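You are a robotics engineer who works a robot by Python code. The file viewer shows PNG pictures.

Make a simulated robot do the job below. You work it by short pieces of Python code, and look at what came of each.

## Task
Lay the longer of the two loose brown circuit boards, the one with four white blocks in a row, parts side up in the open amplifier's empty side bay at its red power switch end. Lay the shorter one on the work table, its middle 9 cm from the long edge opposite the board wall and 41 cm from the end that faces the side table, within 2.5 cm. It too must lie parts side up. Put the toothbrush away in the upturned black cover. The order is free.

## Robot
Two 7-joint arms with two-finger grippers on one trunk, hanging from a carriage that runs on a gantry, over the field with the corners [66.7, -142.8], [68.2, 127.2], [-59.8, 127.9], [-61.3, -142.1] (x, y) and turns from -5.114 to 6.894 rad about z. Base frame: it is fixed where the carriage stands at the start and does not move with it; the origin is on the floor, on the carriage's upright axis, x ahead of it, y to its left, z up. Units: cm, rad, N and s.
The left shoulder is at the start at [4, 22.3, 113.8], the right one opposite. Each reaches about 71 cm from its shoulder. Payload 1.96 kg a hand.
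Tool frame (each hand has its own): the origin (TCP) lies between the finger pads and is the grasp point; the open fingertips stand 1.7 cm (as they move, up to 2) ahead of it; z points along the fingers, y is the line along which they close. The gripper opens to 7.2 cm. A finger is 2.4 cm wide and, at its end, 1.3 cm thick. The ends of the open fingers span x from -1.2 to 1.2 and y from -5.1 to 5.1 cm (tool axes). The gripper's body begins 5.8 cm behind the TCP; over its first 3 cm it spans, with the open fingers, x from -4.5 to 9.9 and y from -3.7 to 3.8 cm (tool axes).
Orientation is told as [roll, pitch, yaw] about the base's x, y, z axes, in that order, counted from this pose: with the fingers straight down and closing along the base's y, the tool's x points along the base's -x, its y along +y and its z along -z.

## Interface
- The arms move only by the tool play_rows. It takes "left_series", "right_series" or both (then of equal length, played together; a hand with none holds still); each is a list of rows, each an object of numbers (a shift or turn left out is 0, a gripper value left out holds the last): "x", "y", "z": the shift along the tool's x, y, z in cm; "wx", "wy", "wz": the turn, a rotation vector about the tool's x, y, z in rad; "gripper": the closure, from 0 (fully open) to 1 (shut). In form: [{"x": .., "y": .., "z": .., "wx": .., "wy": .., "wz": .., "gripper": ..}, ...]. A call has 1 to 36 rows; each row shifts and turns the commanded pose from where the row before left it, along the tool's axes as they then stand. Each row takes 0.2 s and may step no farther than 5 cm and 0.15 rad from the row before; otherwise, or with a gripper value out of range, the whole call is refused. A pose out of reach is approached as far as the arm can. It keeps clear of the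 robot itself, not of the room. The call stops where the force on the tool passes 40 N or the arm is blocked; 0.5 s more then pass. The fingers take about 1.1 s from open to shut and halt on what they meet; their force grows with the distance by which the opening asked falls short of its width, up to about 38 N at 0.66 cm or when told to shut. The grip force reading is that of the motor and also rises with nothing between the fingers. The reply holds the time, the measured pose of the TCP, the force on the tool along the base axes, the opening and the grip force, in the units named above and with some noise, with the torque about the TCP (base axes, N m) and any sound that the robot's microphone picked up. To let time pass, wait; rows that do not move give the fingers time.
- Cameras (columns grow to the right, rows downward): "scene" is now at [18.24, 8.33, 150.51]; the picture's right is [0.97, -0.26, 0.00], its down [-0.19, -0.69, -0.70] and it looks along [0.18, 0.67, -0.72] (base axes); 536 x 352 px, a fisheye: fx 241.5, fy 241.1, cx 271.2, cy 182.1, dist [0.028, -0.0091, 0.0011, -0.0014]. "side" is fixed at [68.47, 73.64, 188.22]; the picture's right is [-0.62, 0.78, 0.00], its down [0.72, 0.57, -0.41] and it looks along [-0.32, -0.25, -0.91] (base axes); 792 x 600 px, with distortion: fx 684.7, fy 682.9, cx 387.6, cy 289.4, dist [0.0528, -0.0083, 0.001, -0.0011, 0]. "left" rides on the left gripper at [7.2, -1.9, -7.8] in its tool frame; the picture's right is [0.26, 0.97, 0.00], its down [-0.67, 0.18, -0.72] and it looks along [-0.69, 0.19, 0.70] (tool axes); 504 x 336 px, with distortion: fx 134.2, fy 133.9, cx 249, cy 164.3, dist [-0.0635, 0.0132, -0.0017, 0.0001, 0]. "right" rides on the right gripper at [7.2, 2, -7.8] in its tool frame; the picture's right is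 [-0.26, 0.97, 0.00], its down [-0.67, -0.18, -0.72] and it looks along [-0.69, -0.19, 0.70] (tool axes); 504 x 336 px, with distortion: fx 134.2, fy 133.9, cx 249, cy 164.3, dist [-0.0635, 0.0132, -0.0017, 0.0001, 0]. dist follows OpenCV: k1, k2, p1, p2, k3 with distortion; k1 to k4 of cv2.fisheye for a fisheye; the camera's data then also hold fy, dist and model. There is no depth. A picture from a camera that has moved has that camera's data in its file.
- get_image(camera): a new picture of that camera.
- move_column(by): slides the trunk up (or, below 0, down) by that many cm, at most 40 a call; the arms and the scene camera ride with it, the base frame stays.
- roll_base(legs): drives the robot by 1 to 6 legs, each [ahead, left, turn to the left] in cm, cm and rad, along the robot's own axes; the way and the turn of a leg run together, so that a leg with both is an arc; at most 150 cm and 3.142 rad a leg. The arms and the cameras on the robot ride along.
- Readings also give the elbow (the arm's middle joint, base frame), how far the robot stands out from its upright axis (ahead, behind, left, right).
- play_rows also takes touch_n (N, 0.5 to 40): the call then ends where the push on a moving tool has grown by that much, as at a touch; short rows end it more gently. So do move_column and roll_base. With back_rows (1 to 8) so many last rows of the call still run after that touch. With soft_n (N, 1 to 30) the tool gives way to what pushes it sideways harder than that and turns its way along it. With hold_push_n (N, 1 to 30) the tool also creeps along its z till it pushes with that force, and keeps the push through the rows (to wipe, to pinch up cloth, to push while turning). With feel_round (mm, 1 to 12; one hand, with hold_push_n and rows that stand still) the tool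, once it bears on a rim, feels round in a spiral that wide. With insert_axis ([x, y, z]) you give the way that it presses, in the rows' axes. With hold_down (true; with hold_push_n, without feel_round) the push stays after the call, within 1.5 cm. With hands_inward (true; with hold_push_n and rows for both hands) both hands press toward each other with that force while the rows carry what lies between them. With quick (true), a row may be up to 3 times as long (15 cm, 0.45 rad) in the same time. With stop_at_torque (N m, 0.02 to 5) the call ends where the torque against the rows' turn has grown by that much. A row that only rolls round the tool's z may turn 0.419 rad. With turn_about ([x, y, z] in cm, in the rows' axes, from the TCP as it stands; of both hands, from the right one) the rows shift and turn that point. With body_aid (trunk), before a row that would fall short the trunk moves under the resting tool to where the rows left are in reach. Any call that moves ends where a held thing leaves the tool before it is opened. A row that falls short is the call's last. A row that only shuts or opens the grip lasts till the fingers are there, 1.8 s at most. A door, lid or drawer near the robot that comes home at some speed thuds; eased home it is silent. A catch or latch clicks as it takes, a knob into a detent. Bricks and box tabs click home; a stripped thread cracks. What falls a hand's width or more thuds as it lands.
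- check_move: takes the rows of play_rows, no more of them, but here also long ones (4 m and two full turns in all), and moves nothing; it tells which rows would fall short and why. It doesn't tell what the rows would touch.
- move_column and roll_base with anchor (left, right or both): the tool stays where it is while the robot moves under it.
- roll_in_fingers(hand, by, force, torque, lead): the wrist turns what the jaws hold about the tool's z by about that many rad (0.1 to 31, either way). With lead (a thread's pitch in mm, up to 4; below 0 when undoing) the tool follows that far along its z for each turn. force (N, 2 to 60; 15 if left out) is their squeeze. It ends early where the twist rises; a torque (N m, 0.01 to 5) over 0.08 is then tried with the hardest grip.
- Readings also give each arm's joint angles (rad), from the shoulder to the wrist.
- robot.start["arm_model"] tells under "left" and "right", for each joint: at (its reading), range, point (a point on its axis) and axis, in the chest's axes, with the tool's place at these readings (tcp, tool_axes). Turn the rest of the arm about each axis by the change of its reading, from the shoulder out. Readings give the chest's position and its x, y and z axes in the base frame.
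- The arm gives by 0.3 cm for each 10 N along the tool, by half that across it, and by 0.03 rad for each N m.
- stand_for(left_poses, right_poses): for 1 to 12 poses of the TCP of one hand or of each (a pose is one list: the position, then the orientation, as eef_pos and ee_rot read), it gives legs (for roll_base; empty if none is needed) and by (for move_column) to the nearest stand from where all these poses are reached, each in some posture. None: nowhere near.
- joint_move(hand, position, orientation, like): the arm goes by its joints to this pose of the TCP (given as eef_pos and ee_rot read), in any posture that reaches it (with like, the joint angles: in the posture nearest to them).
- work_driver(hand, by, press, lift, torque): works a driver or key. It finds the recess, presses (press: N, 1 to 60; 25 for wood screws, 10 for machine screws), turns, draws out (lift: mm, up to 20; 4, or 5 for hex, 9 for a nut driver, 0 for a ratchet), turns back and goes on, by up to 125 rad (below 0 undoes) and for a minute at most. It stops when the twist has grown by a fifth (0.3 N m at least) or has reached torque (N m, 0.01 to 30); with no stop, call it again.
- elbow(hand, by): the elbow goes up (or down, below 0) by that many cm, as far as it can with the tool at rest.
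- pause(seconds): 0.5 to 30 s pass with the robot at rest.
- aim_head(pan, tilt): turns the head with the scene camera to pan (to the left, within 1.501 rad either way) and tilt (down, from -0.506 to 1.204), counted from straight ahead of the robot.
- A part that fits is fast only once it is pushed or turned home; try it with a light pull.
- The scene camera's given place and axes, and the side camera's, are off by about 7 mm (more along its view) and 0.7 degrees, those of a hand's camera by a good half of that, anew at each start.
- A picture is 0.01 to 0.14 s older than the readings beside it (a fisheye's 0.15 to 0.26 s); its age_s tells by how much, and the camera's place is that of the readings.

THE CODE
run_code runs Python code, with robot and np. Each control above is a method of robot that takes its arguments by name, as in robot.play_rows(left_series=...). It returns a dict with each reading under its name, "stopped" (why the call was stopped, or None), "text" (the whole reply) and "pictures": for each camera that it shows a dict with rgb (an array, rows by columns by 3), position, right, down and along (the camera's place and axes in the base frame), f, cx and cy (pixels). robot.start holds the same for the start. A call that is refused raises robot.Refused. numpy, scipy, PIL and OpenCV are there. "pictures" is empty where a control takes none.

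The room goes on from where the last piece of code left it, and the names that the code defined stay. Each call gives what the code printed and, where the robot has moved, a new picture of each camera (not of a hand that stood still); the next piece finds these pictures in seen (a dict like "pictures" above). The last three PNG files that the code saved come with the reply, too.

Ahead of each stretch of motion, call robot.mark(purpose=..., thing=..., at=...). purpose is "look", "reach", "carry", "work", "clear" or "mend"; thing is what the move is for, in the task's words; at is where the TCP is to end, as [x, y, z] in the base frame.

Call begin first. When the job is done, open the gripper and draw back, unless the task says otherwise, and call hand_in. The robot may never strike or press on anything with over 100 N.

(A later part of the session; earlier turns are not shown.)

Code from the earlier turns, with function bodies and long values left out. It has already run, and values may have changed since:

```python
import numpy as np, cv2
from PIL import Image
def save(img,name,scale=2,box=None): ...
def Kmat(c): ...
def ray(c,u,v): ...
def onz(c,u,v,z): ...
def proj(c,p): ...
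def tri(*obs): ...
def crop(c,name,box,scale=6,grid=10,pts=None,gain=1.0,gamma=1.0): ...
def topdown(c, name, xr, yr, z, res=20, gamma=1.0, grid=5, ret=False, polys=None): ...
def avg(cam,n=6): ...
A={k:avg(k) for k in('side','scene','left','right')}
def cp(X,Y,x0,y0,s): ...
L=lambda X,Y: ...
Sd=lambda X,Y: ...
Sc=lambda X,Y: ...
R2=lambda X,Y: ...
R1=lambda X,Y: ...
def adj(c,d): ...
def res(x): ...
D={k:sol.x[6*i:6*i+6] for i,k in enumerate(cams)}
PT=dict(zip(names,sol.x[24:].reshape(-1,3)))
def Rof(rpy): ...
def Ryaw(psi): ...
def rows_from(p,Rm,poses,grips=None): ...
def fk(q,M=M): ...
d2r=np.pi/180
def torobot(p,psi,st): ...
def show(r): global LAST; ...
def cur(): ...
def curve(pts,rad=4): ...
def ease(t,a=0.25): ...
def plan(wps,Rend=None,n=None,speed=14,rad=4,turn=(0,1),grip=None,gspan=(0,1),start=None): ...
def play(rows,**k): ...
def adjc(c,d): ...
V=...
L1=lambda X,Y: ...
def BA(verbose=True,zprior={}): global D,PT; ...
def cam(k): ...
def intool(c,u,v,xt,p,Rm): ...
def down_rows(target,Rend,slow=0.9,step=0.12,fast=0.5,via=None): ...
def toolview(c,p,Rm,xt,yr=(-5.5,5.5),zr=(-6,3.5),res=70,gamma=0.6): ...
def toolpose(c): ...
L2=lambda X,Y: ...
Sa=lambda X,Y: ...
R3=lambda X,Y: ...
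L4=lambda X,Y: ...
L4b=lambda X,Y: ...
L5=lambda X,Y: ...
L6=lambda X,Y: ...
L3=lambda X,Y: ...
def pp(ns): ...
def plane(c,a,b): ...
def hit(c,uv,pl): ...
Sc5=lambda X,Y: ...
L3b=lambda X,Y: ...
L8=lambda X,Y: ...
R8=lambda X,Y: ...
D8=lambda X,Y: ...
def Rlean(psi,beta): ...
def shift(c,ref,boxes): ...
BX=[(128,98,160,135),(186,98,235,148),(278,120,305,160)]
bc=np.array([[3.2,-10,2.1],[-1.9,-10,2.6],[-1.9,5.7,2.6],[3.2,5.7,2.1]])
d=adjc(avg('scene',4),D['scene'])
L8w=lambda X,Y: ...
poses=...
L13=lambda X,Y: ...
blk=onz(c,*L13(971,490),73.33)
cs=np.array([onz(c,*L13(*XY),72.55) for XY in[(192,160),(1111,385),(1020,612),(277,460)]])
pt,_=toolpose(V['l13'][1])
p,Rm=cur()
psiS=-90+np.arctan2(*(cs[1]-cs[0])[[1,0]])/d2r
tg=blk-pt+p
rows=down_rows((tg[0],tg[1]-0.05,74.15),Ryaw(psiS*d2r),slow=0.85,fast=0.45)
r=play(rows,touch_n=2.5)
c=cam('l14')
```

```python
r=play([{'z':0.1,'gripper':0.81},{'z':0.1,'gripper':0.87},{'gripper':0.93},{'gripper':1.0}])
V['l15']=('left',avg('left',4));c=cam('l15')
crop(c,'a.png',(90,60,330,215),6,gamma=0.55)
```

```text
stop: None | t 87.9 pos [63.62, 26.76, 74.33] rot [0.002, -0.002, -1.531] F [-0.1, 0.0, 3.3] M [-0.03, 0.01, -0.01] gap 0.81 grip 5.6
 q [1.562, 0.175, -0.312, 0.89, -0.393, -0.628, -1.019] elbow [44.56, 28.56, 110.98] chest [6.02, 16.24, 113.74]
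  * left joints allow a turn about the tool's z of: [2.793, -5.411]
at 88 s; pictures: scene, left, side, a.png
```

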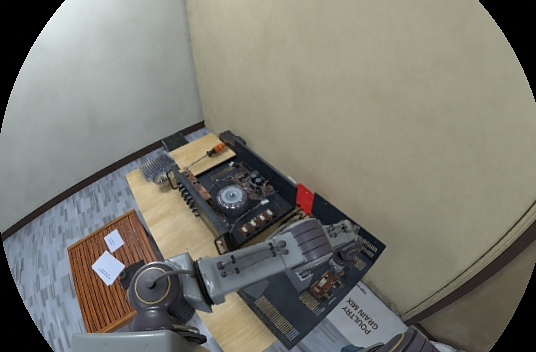

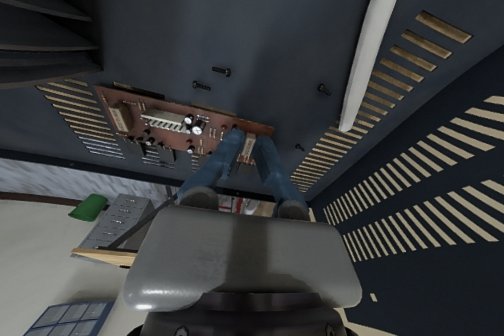

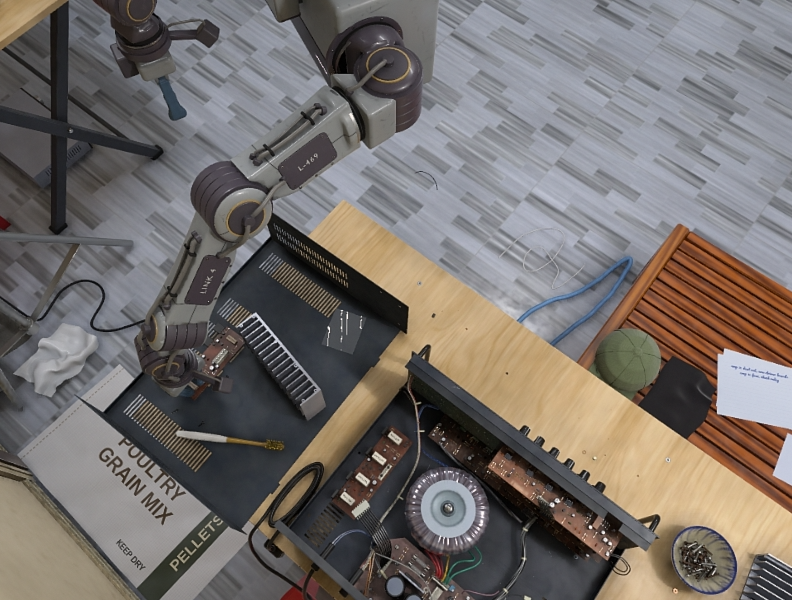

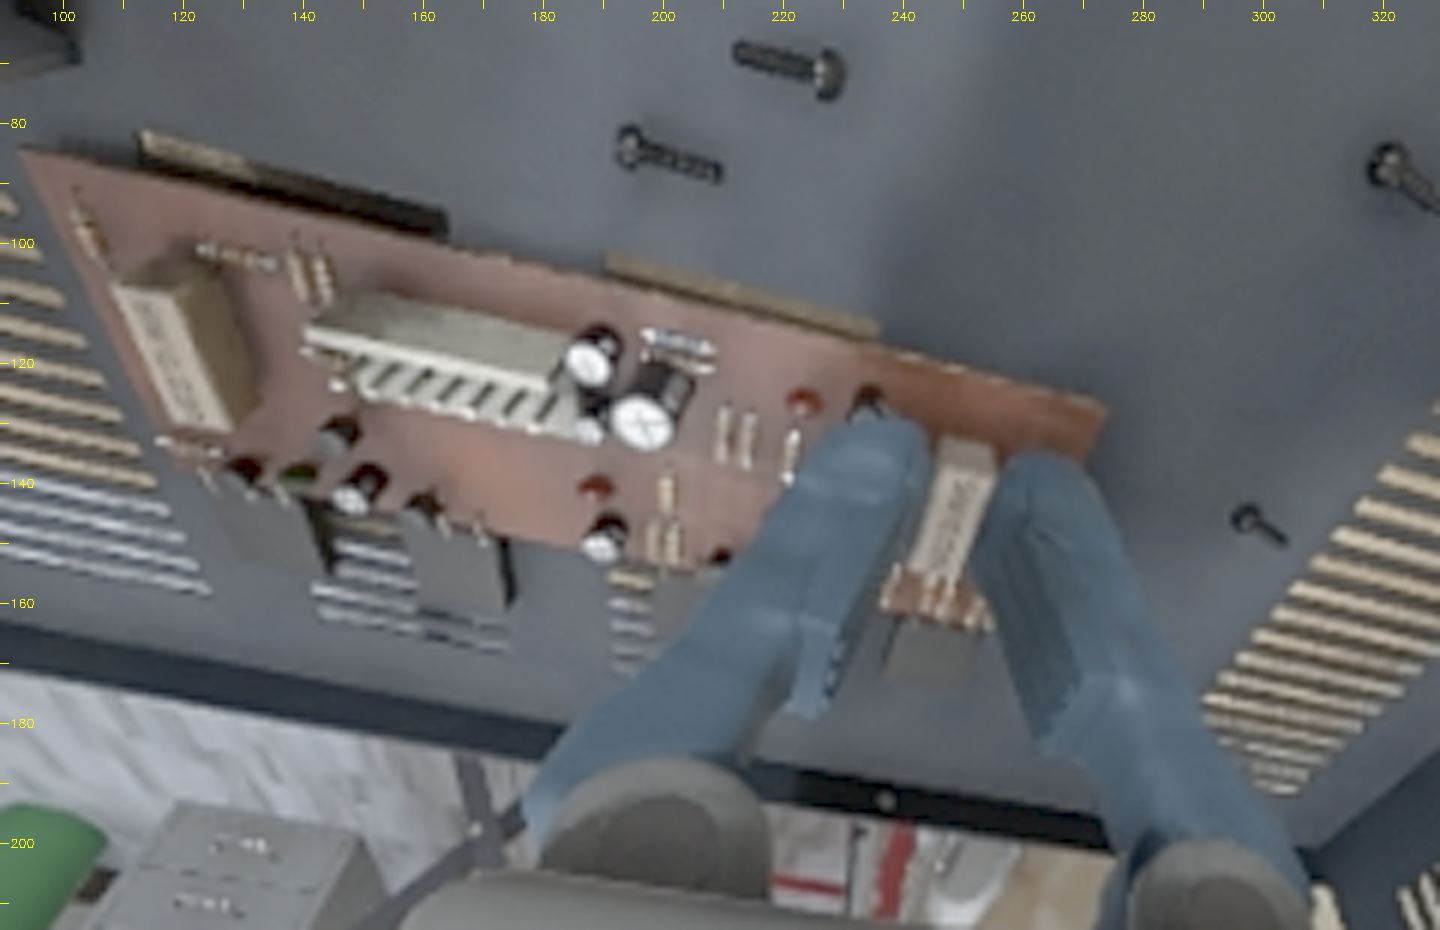

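```python
print(r['text'])
r=show(robot.pause(seconds=0.5))
```

```text
t: 87.9
left_eef_pos: [63.62, 26.76, 74.33]
left_ee_rot: [0.002, -0.002, -1.531]
left_ft_force: [-0.1, 0.0, 3.3]
left_mean force: [-0.98, 0.05, 3.67]
left_moment: [-0.03, 0.01, -0.01]
left_finger_gap: 0.81
left_grip_force: 5.6
left_joint angles: [1.562, 0.175, -0.312, 0.89, -0.393, -0.628, -1.019]
left_elbow: [44.56, 28.56, 110.98]
right_eef_pos: [35.4, 5.81, 107.58]
right_ee_rot: [0.0, 0.002, -0.441]
right_ft_force: [0.3, -0.7, -0.8]
right_mean force: [0.02, 0.1, 0.05]
right_moment: [-0.01, -0.06, 0.0]
right_finger_gap: 7.19
right_grip_force: 0.0
right_joint angles: [2.625, -0.113, 1.061, 1.689, 0.733, -0.96, 0.382]
right_elbow: [14.68, -6.78, 135.41]
left joints allow a turn about the tool's z of: [2.793, -5.411]
trunk travel left (down, up): [-46.1, 37.9]
robot x, y, heading: [5.65, 16.4, -0.445]
stands out: [51.9, 9.4, 42.2, 27.9]
chest position: [6.02, 16.24, 113.74]
chest axes: [[0.9037, -0.4282, 0.0001], [0.4282, 0.9037, 0.0001], [-0.0001, 0.0, 1.0]]
head pan, tilt: [1.307, 0.801]
stop: None | t 88.4 pos [63.63, 26.76, 74.33] rot [0.002, -0.002, -1.531] F [-0.7, -0.2, 3.8] M [-0.04, 0.01, 0.0] gap 0.81 grip 5.6
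 q [1.562, 0.175, -0.312, 0.89, -0.393, -0.628, -1.019] elbow [44.56, 28.56, 110.98] chest [6.02, 16.24, 113.74]
at 88 s; pictures: scene, side
```

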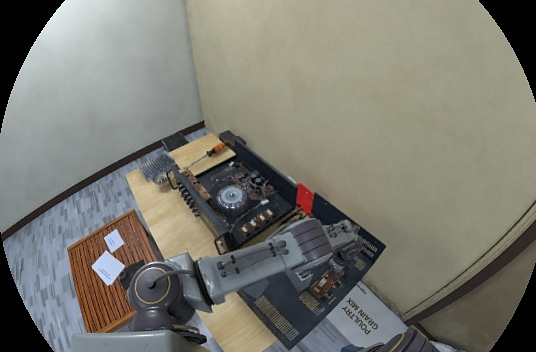

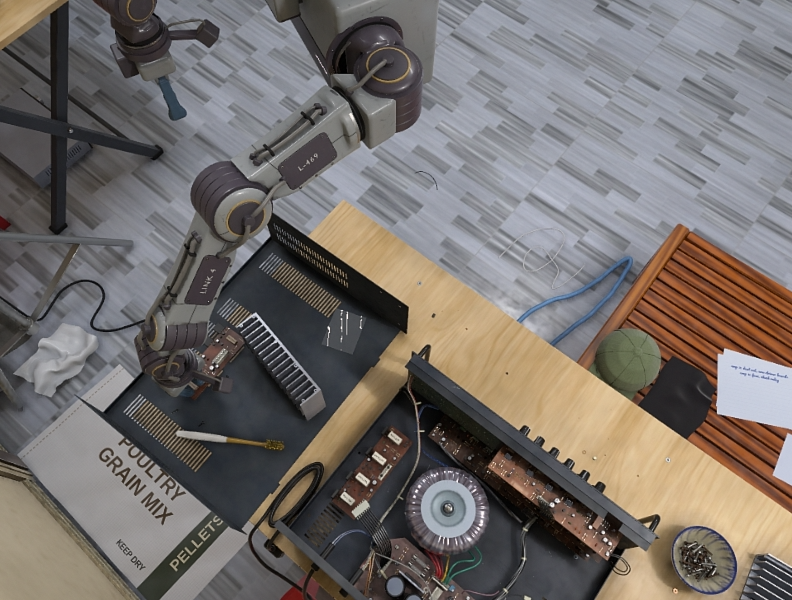

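```python
r=play([{'gripper':1.0}])
```

```text
stop: None | t 88.7 pos [63.63, 26.76, 74.33] rot [0.002, -0.002, -1.531] F [-0.6, 0.1, 2.7] M [-0.05, 0.0, 0.02] gap 0.81 grip 5.3
 q [1.562, 0.175, -0.312, 0.89, -0.393, -0.628, -1.019] elbow [44.56, 28.56, 110.98] chest [6.02, 16.24, 113.74]
  * left joints allow a turn about the tool's z of: [2.793, -5.411]
at 89 s; pictures: scene, side
```

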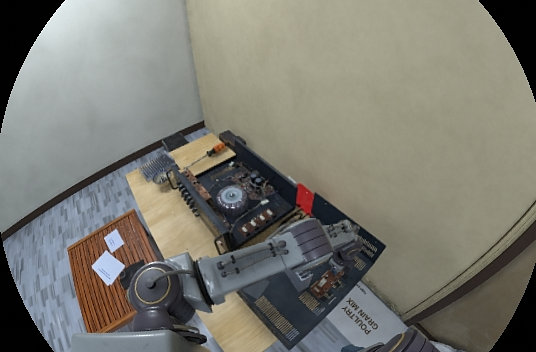

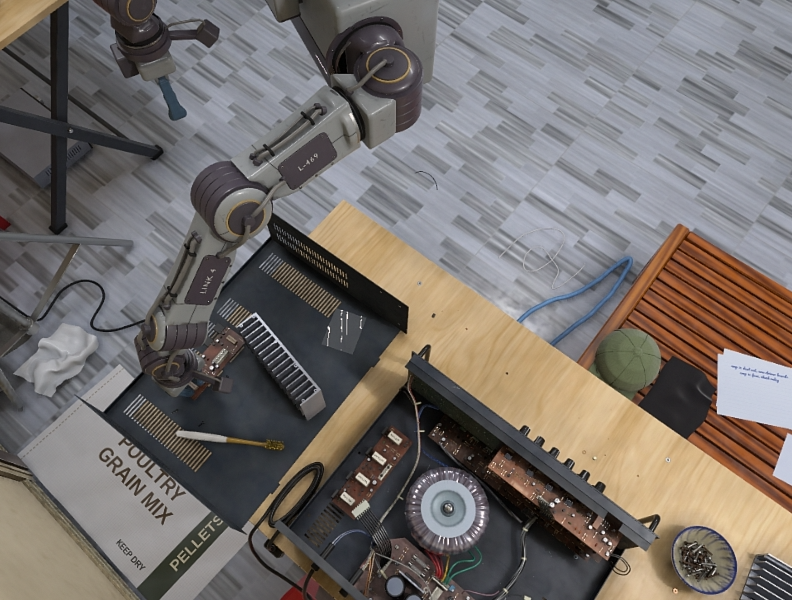

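```python
robot.mark(purpose='mend',thing='shorter circuit board',at=[63.6,26.76,74.33])
r=play([{'gripper':0.79},{'gripper':1.0}])
V['l15']=('left',avg('left',4));c=cam('l15')
crop(c,'a.png',(90,60,330,215),6,gamma=0.55)
```

```text
stop: None | t 90.1 pos [63.59, 26.79, 74.3] rot [0.002, -0.002, -1.531] F [-0.6, 0.1, 3.2] M [0.01, 0.03, 0.01] gap 0.81 grip 35.1
 q [1.562, 0.173, -0.314, 0.894, -0.394, -0.625, -1.019] elbow [44.56, 28.56, 110.98] chest [6.01, 16.24, 113.74]
  * left joints allow a turn about the tool's z of: [2.793, -5.411]
at 90 s; pictures: scene, side, a.png
```

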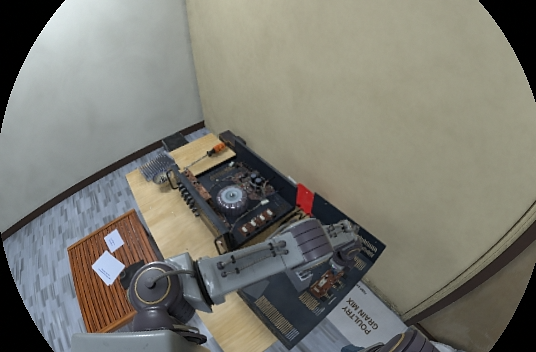

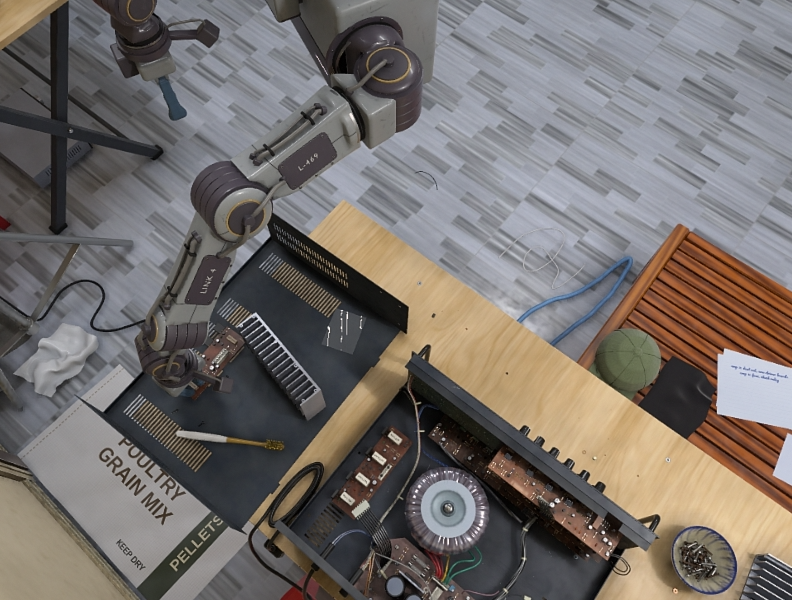

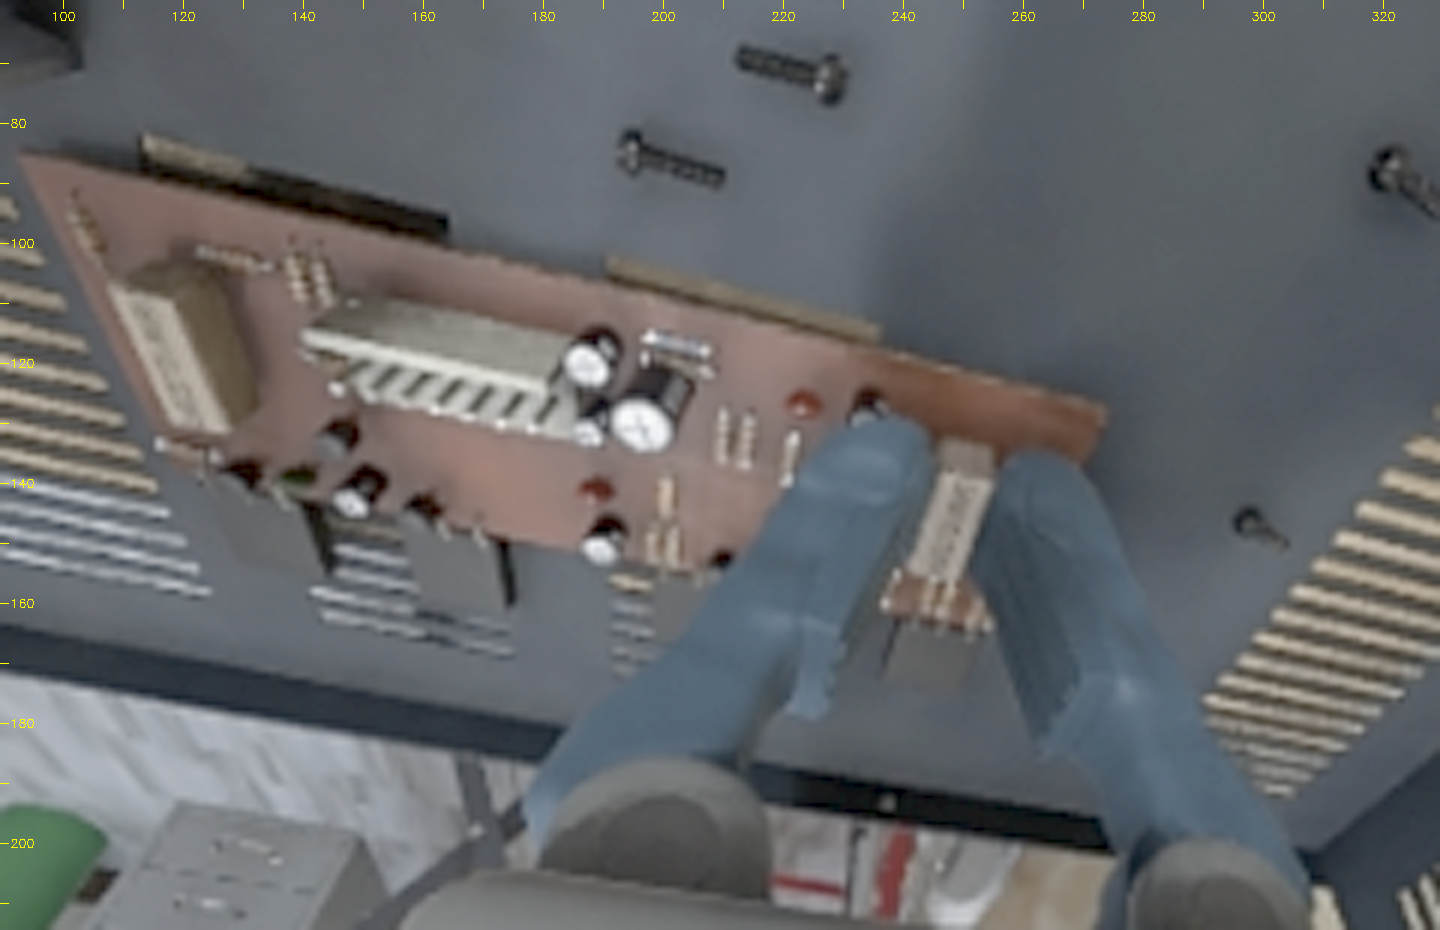

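```python
robot.mark(purpose='carry',thing='shorter circuit board',at=[32.4,64.5,74.2])
rows,poses=plan([(63.6,26.75,75.2),(63.5,26.0,78.5)],Ryaw(psiS*d2r),speed=5,rad=1)
r=play(rows)
BX2=[(108,100,134,132),(140,106,210,136),(186,112,228,134)]
V['l16']=('left',avg('left',4));c=cam('l16');print(shift(c,V['l15'][1],BX2))
crop(c,'a.png',(90,60,330,215),6,gamma=0.55)
```

```text
stop: None | t 91.9 pos [63.46, 26.03, 78.67] rot [0.004, 0.004, -1.522] F [0.9, 0.4, -0.1] M [0.0, 0.01, -0.05] gap 0.81 grip 37.9
 q [1.719, 0.127, -0.354, 1.054, -0.408, -0.63, -1.009] elbow [44.23, 27.31, 114.86] chest [6.01, 16.23, 113.74]
  * left joints allow a turn about the tool's z of: [3.142, -5.76]
[(0.0, 0.0, 0.98), (0.0, 0.0, 0.95), (0.0, 0.0, 0.99)]
at 92 s; pictures: scene, left, side, a.png
```

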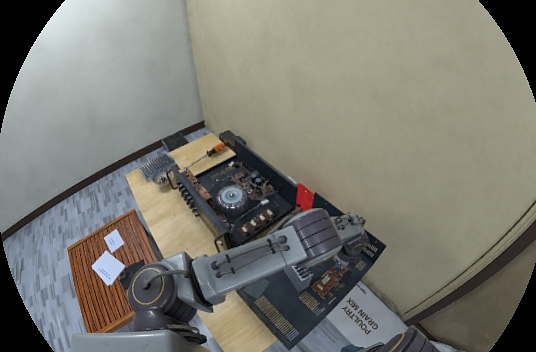

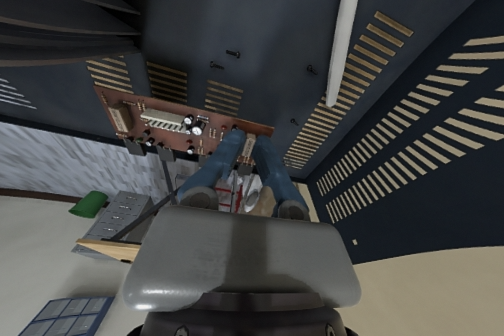

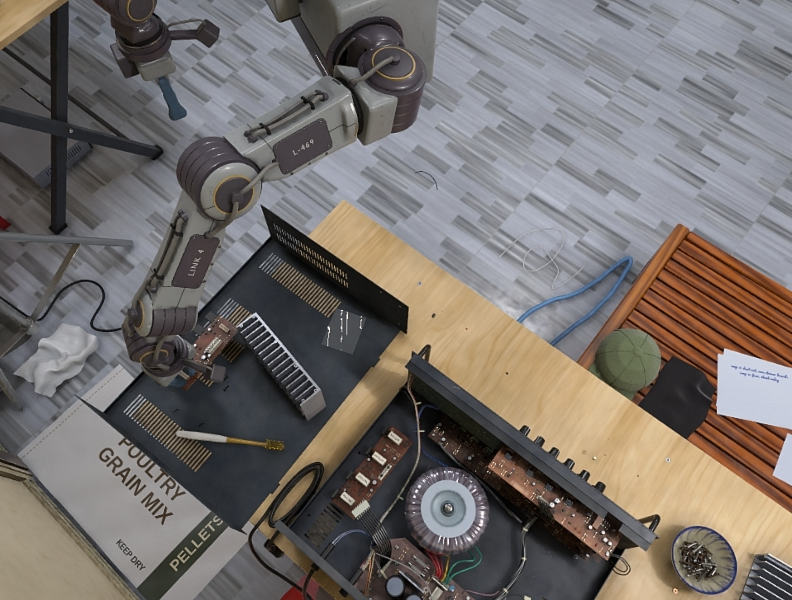

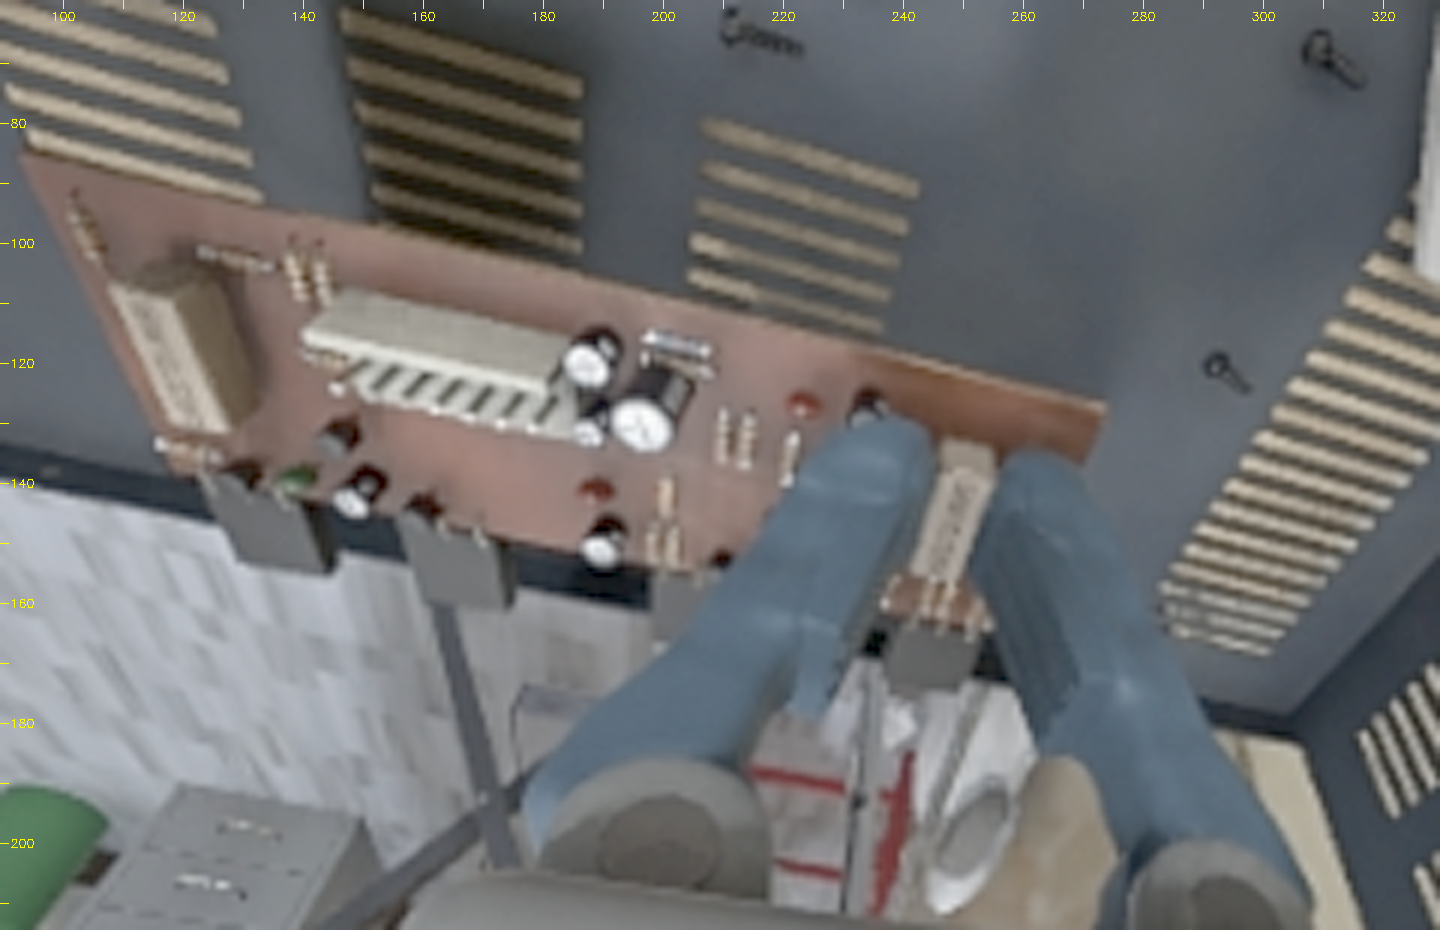

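```python
rows,poses=plan([(63.4,26.0,90.8),(32.4,64.45,90.8),(32.4,64.45,75.6)],Ryaw(-90*d2r),rad=[5,3.5],speed=14)
ck=robot.check_move(left_series=rows)['text'];print(len(rows),ck)
if 'every row' in ck:
    r=play(rows)
    V['l17']=('left',avg('left',4));c=cam('l17');print(shift(c,V['l15'][1],BX2))
    topdown(c,'a.png',(14,42),(48,76),72.03,36,gamma=0.8,grid=2)
```

```text
36 every row is in reach
stop: None | t 99.5 pos [32.35, 64.44, 75.53] rot [-0.007, -0.007, -1.569] F [0.2, 0.8, -2.1] M [-0.02, -0.05, -0.01] gap 0.81 grip 37.8
 q [2.238, 1.183, -1.098, 1.702, -0.456, -0.129, -2.447] elbow [35.85, 54.27, 117.34] chest [6.01, 16.23, 113.74]
  * left joints allow a turn about the tool's z of: [1.047, -5.585]
[(0.25, -1.0, 0.75), (0.25, -0.25, 0.71), (0.0, 0.0, 0.83)]
at 100 s; pictures: scene, left, side, a.png
```

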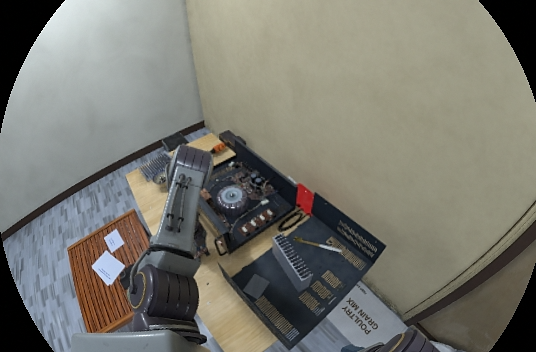

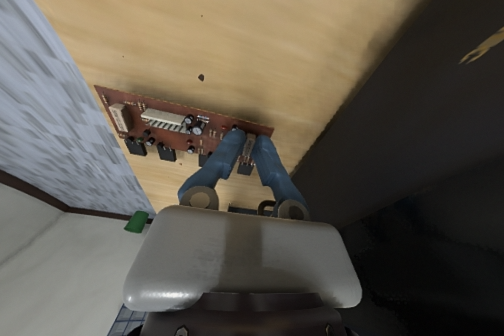

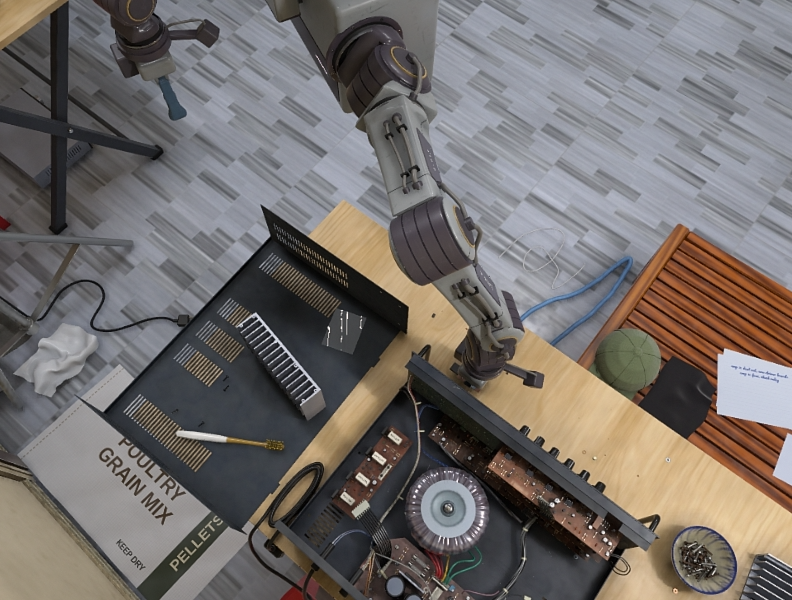

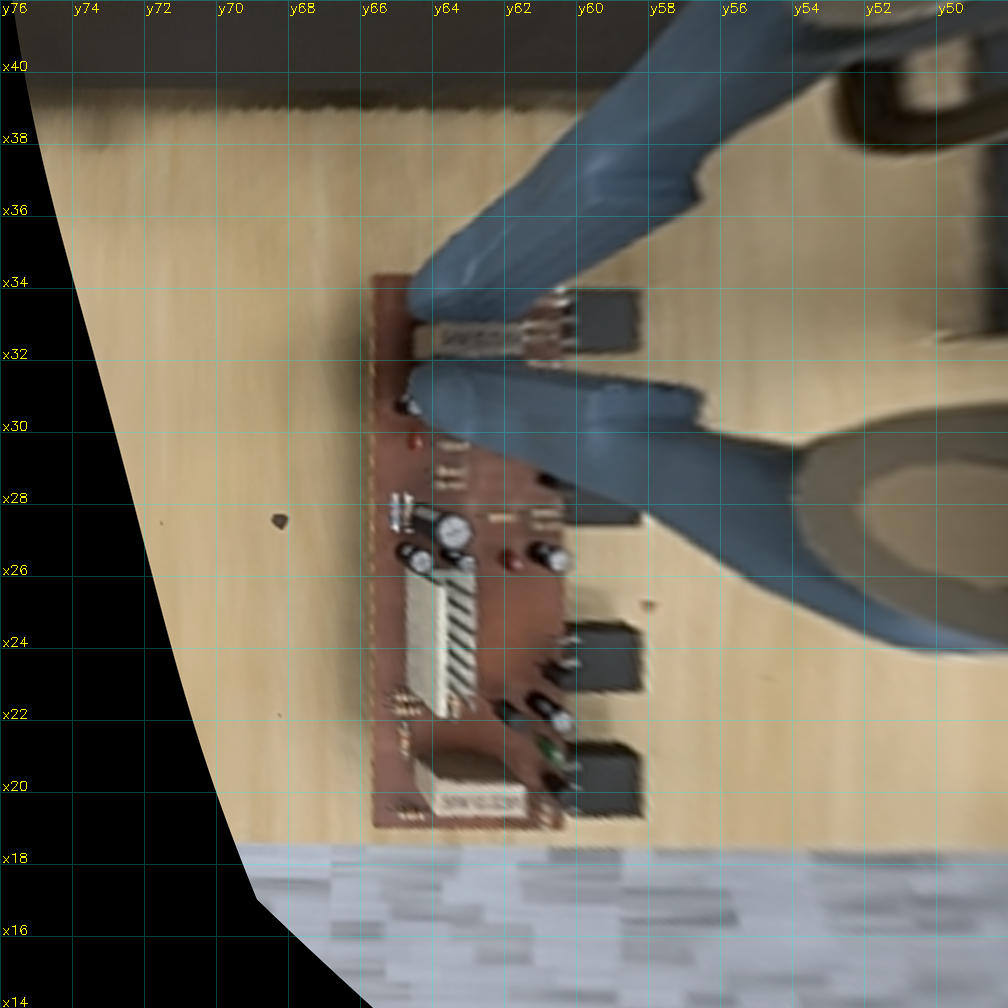

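```python
r=play([{'z':0.35},{'z':0.3},{'z':0.2}]+[{'z':0.11}]*8,touch_n=2.5)
```

```text
stop: stopped in row 9 (left hand): the force on the tool changed by as much as was asked; the commanded pose now lies on the row's line, as far along as the tool got | t 101.7 pos [32.43, 64.46, 74.16] rot [-0.007, -0.006, -1.568] F [0.3, -0.3, 0.3] M [-0.01, -0.03, 0.02] gap 0.81 grip 37.4
 q [2.222, 1.225, -1.045, 1.67, -0.414, -0.126, -2.461] elbow [35.52, 54.81, 116.82] chest [6.01, 16.24, 113.74]
  * left joints allow a turn about the tool's z of: [1.047, -5.585]
  * stopped in row 9 (left hand): the force on the tool changed by as much as was asked; the commanded pose now lies on the row's line, as far along as the tool got
at 102 s; pictures: scene, left, side
```

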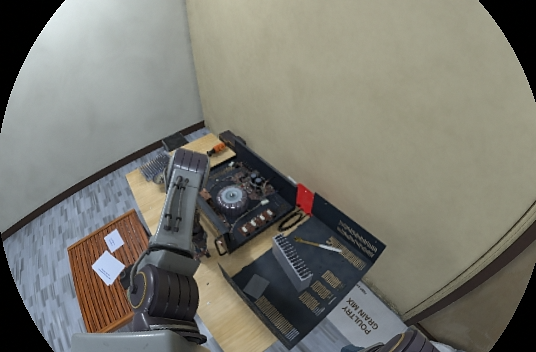

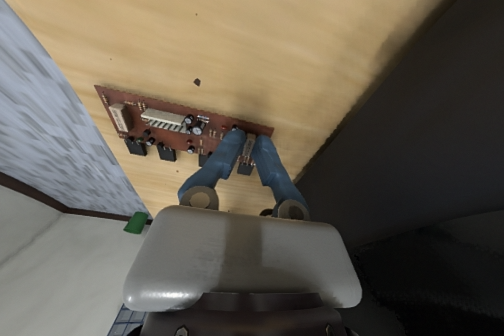

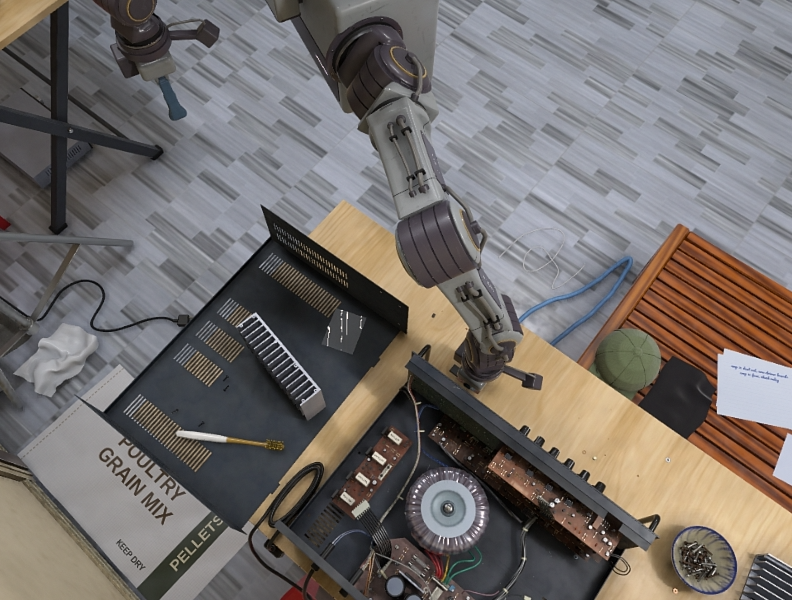

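```python
robot.mark(purpose='clear',thing='shorter circuit board',at=[31,63,99])
p,Rm=cur()
pre=[(p+[0,0,dz],Rm) for dz in(0.03,0.1,0.22,0.4)]
rows1=rows_from(p,Rm,pre,[0.7,None,None,None])
rows2,poses=plan([(32.3,64.4,88),(31,63,99)],Rm,speed=15,start=pre[-1])
rows2[3]['gripper']=0.35;rows2[6]['gripper']=0.0
ck=robot.check_move(left_series=rows1+rows2)['text'];print(ck)
if 'every row' in ck:
    r=play(rows1+rows2)
    E={k:adjc(avg(k,5),D[k]) for k in('side','left','scene')}
    topdown(E['side'],'a.png',(10,85),(10,115),72.3,14,gamma=0.75)
    topdown(E['left'],'b.png',(14,42),(48,76),72.4,36,gamma=0.8,grid=2)
    df=np.abs(E['side']['rgb'].astype(int)-A['side']['rgb'].astype(int)).max(2)
    Image.fromarray(np.clip(df*3,0,255).astype(np.uint8)).resize((1188,900)).save('c.png')
```

```text
every row is in reach
stop: None | t 105.7 pos [31.0, 63.06, 99.17] rot [-0.005, -0.012, -1.57] F [0.6, 0.1, 0.6] M [0.01, 0.04, 0.04] gap 7.16 grip 0.0
 q [2.457, 0.548, -1.902, 2.061, -1.004, -0.534, -2.452] elbow [37.0, 43.59, 130.43] chest [6.01, 16.24, 113.78]
  * left joints allow a turn about the tool's z of: [0.524, -5.585]
at 106 s; pictures: scene, left, side, a.png, b.png, c.png
```

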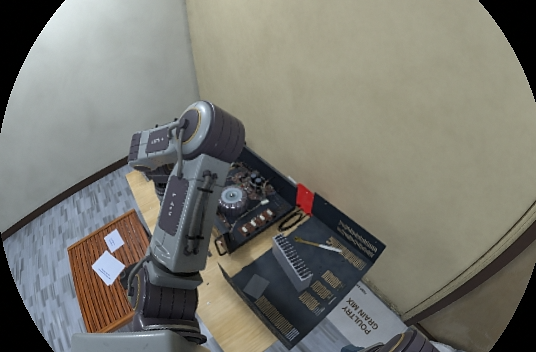

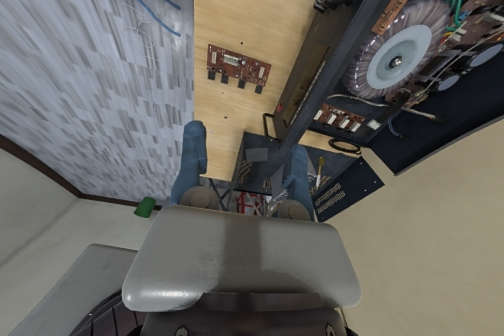

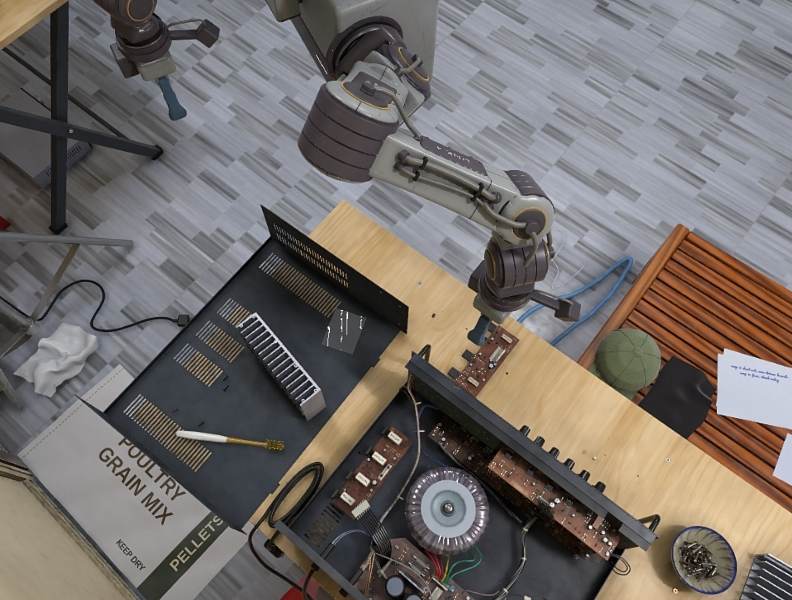

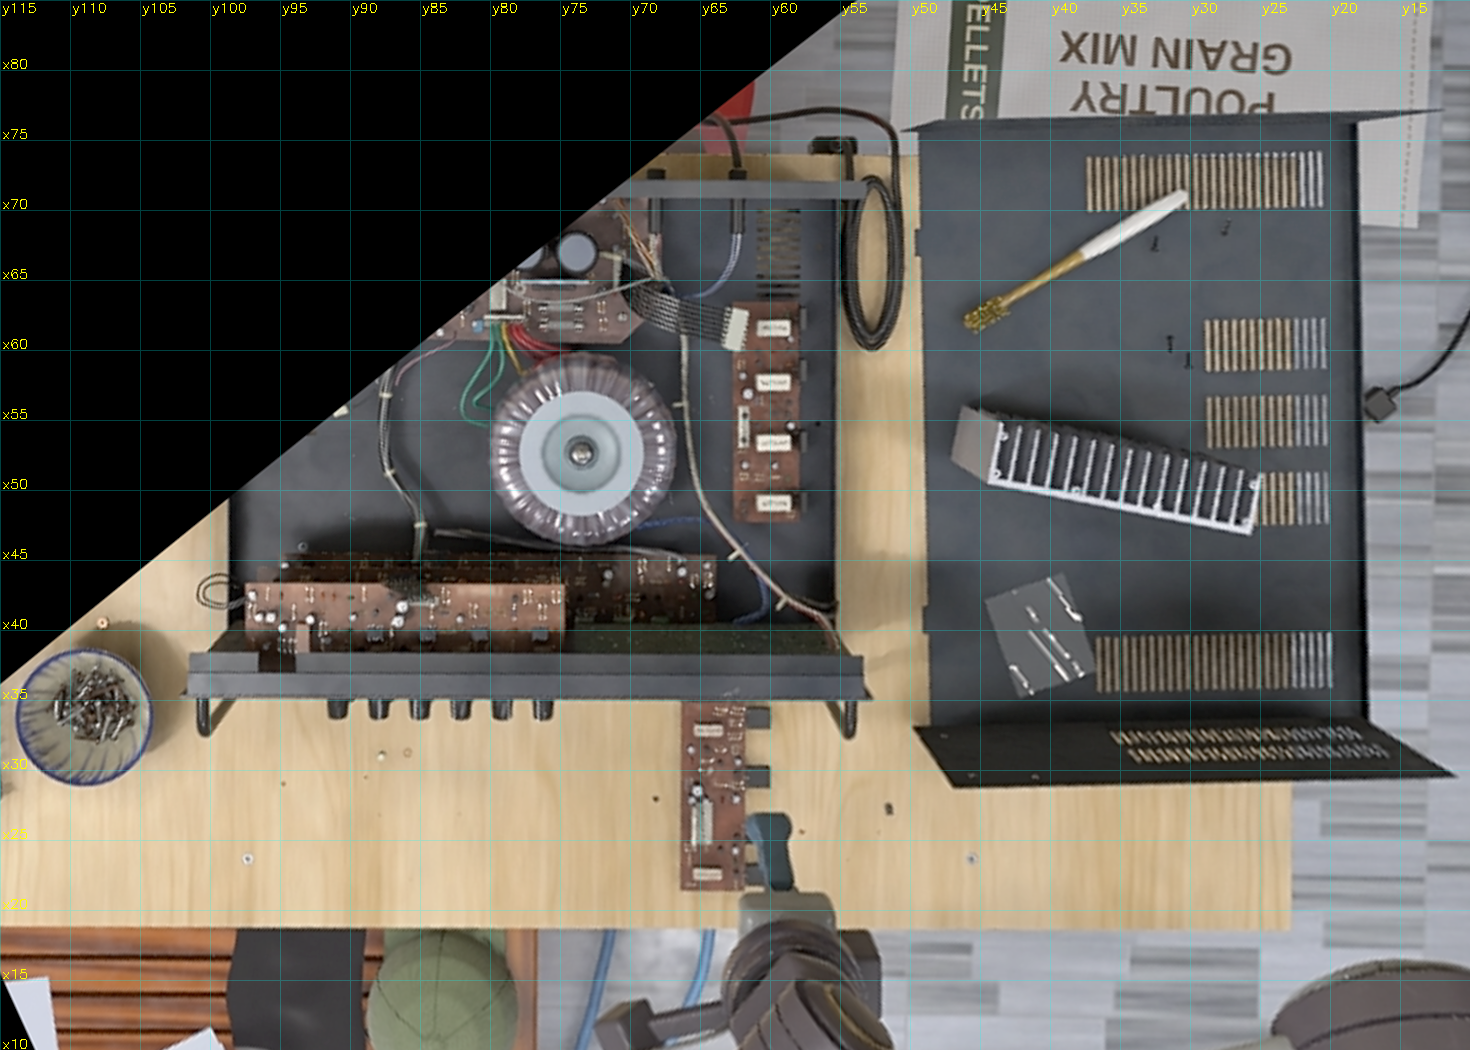

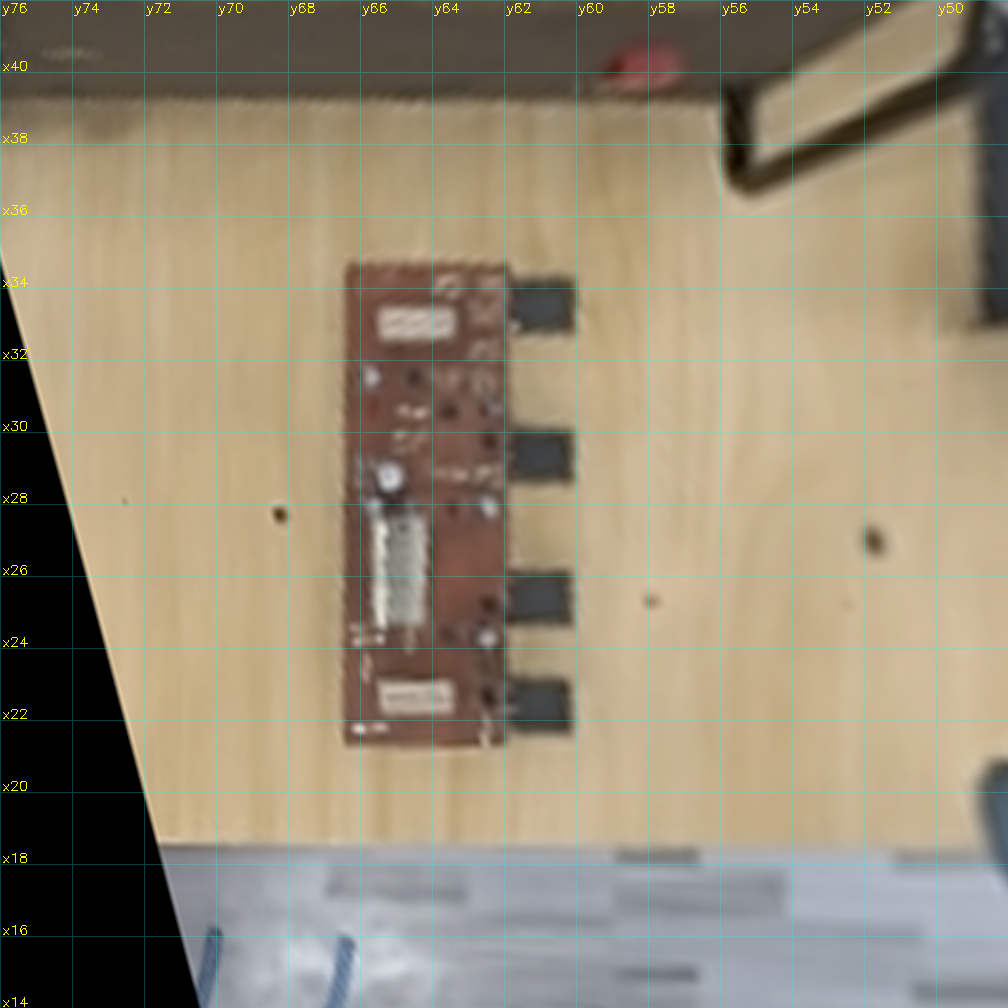

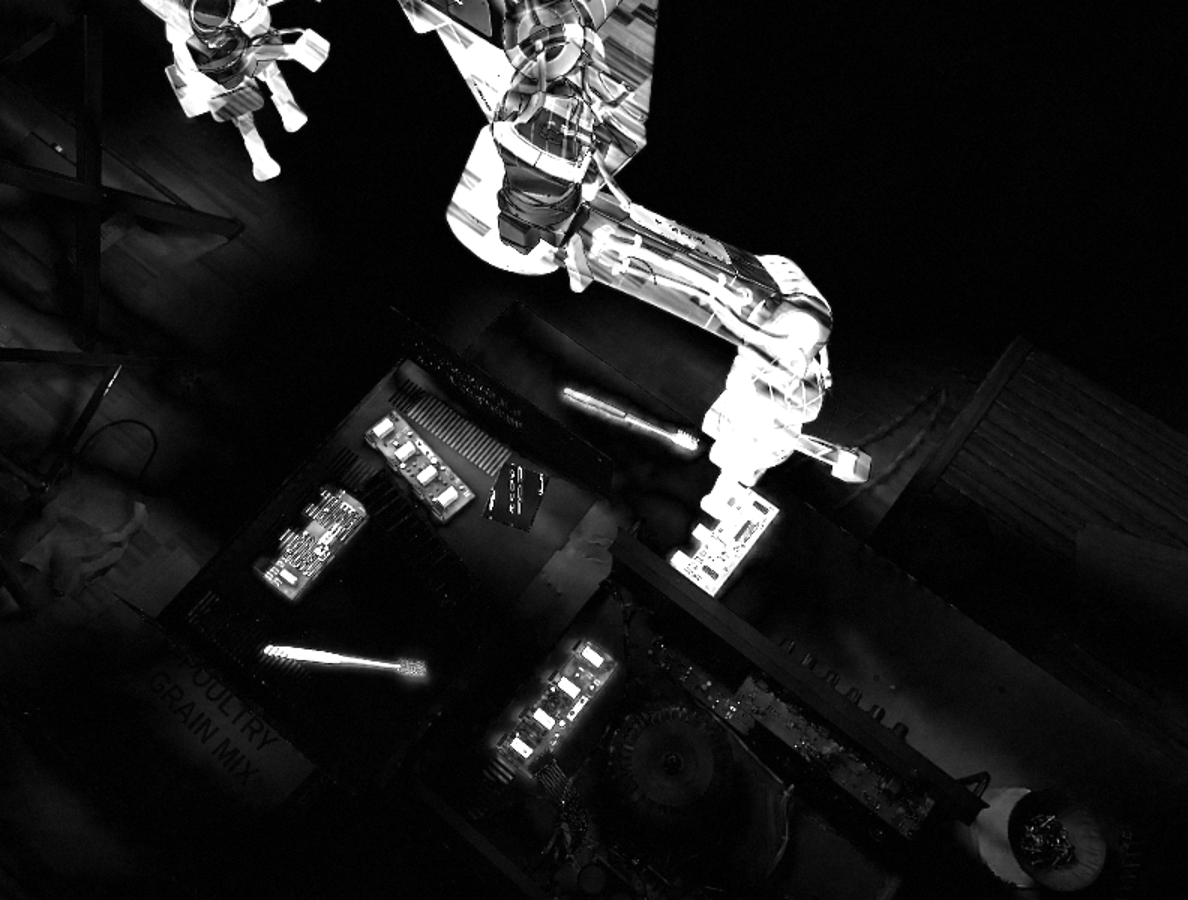

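Request:
hand_in()

```text
Handed in.
```

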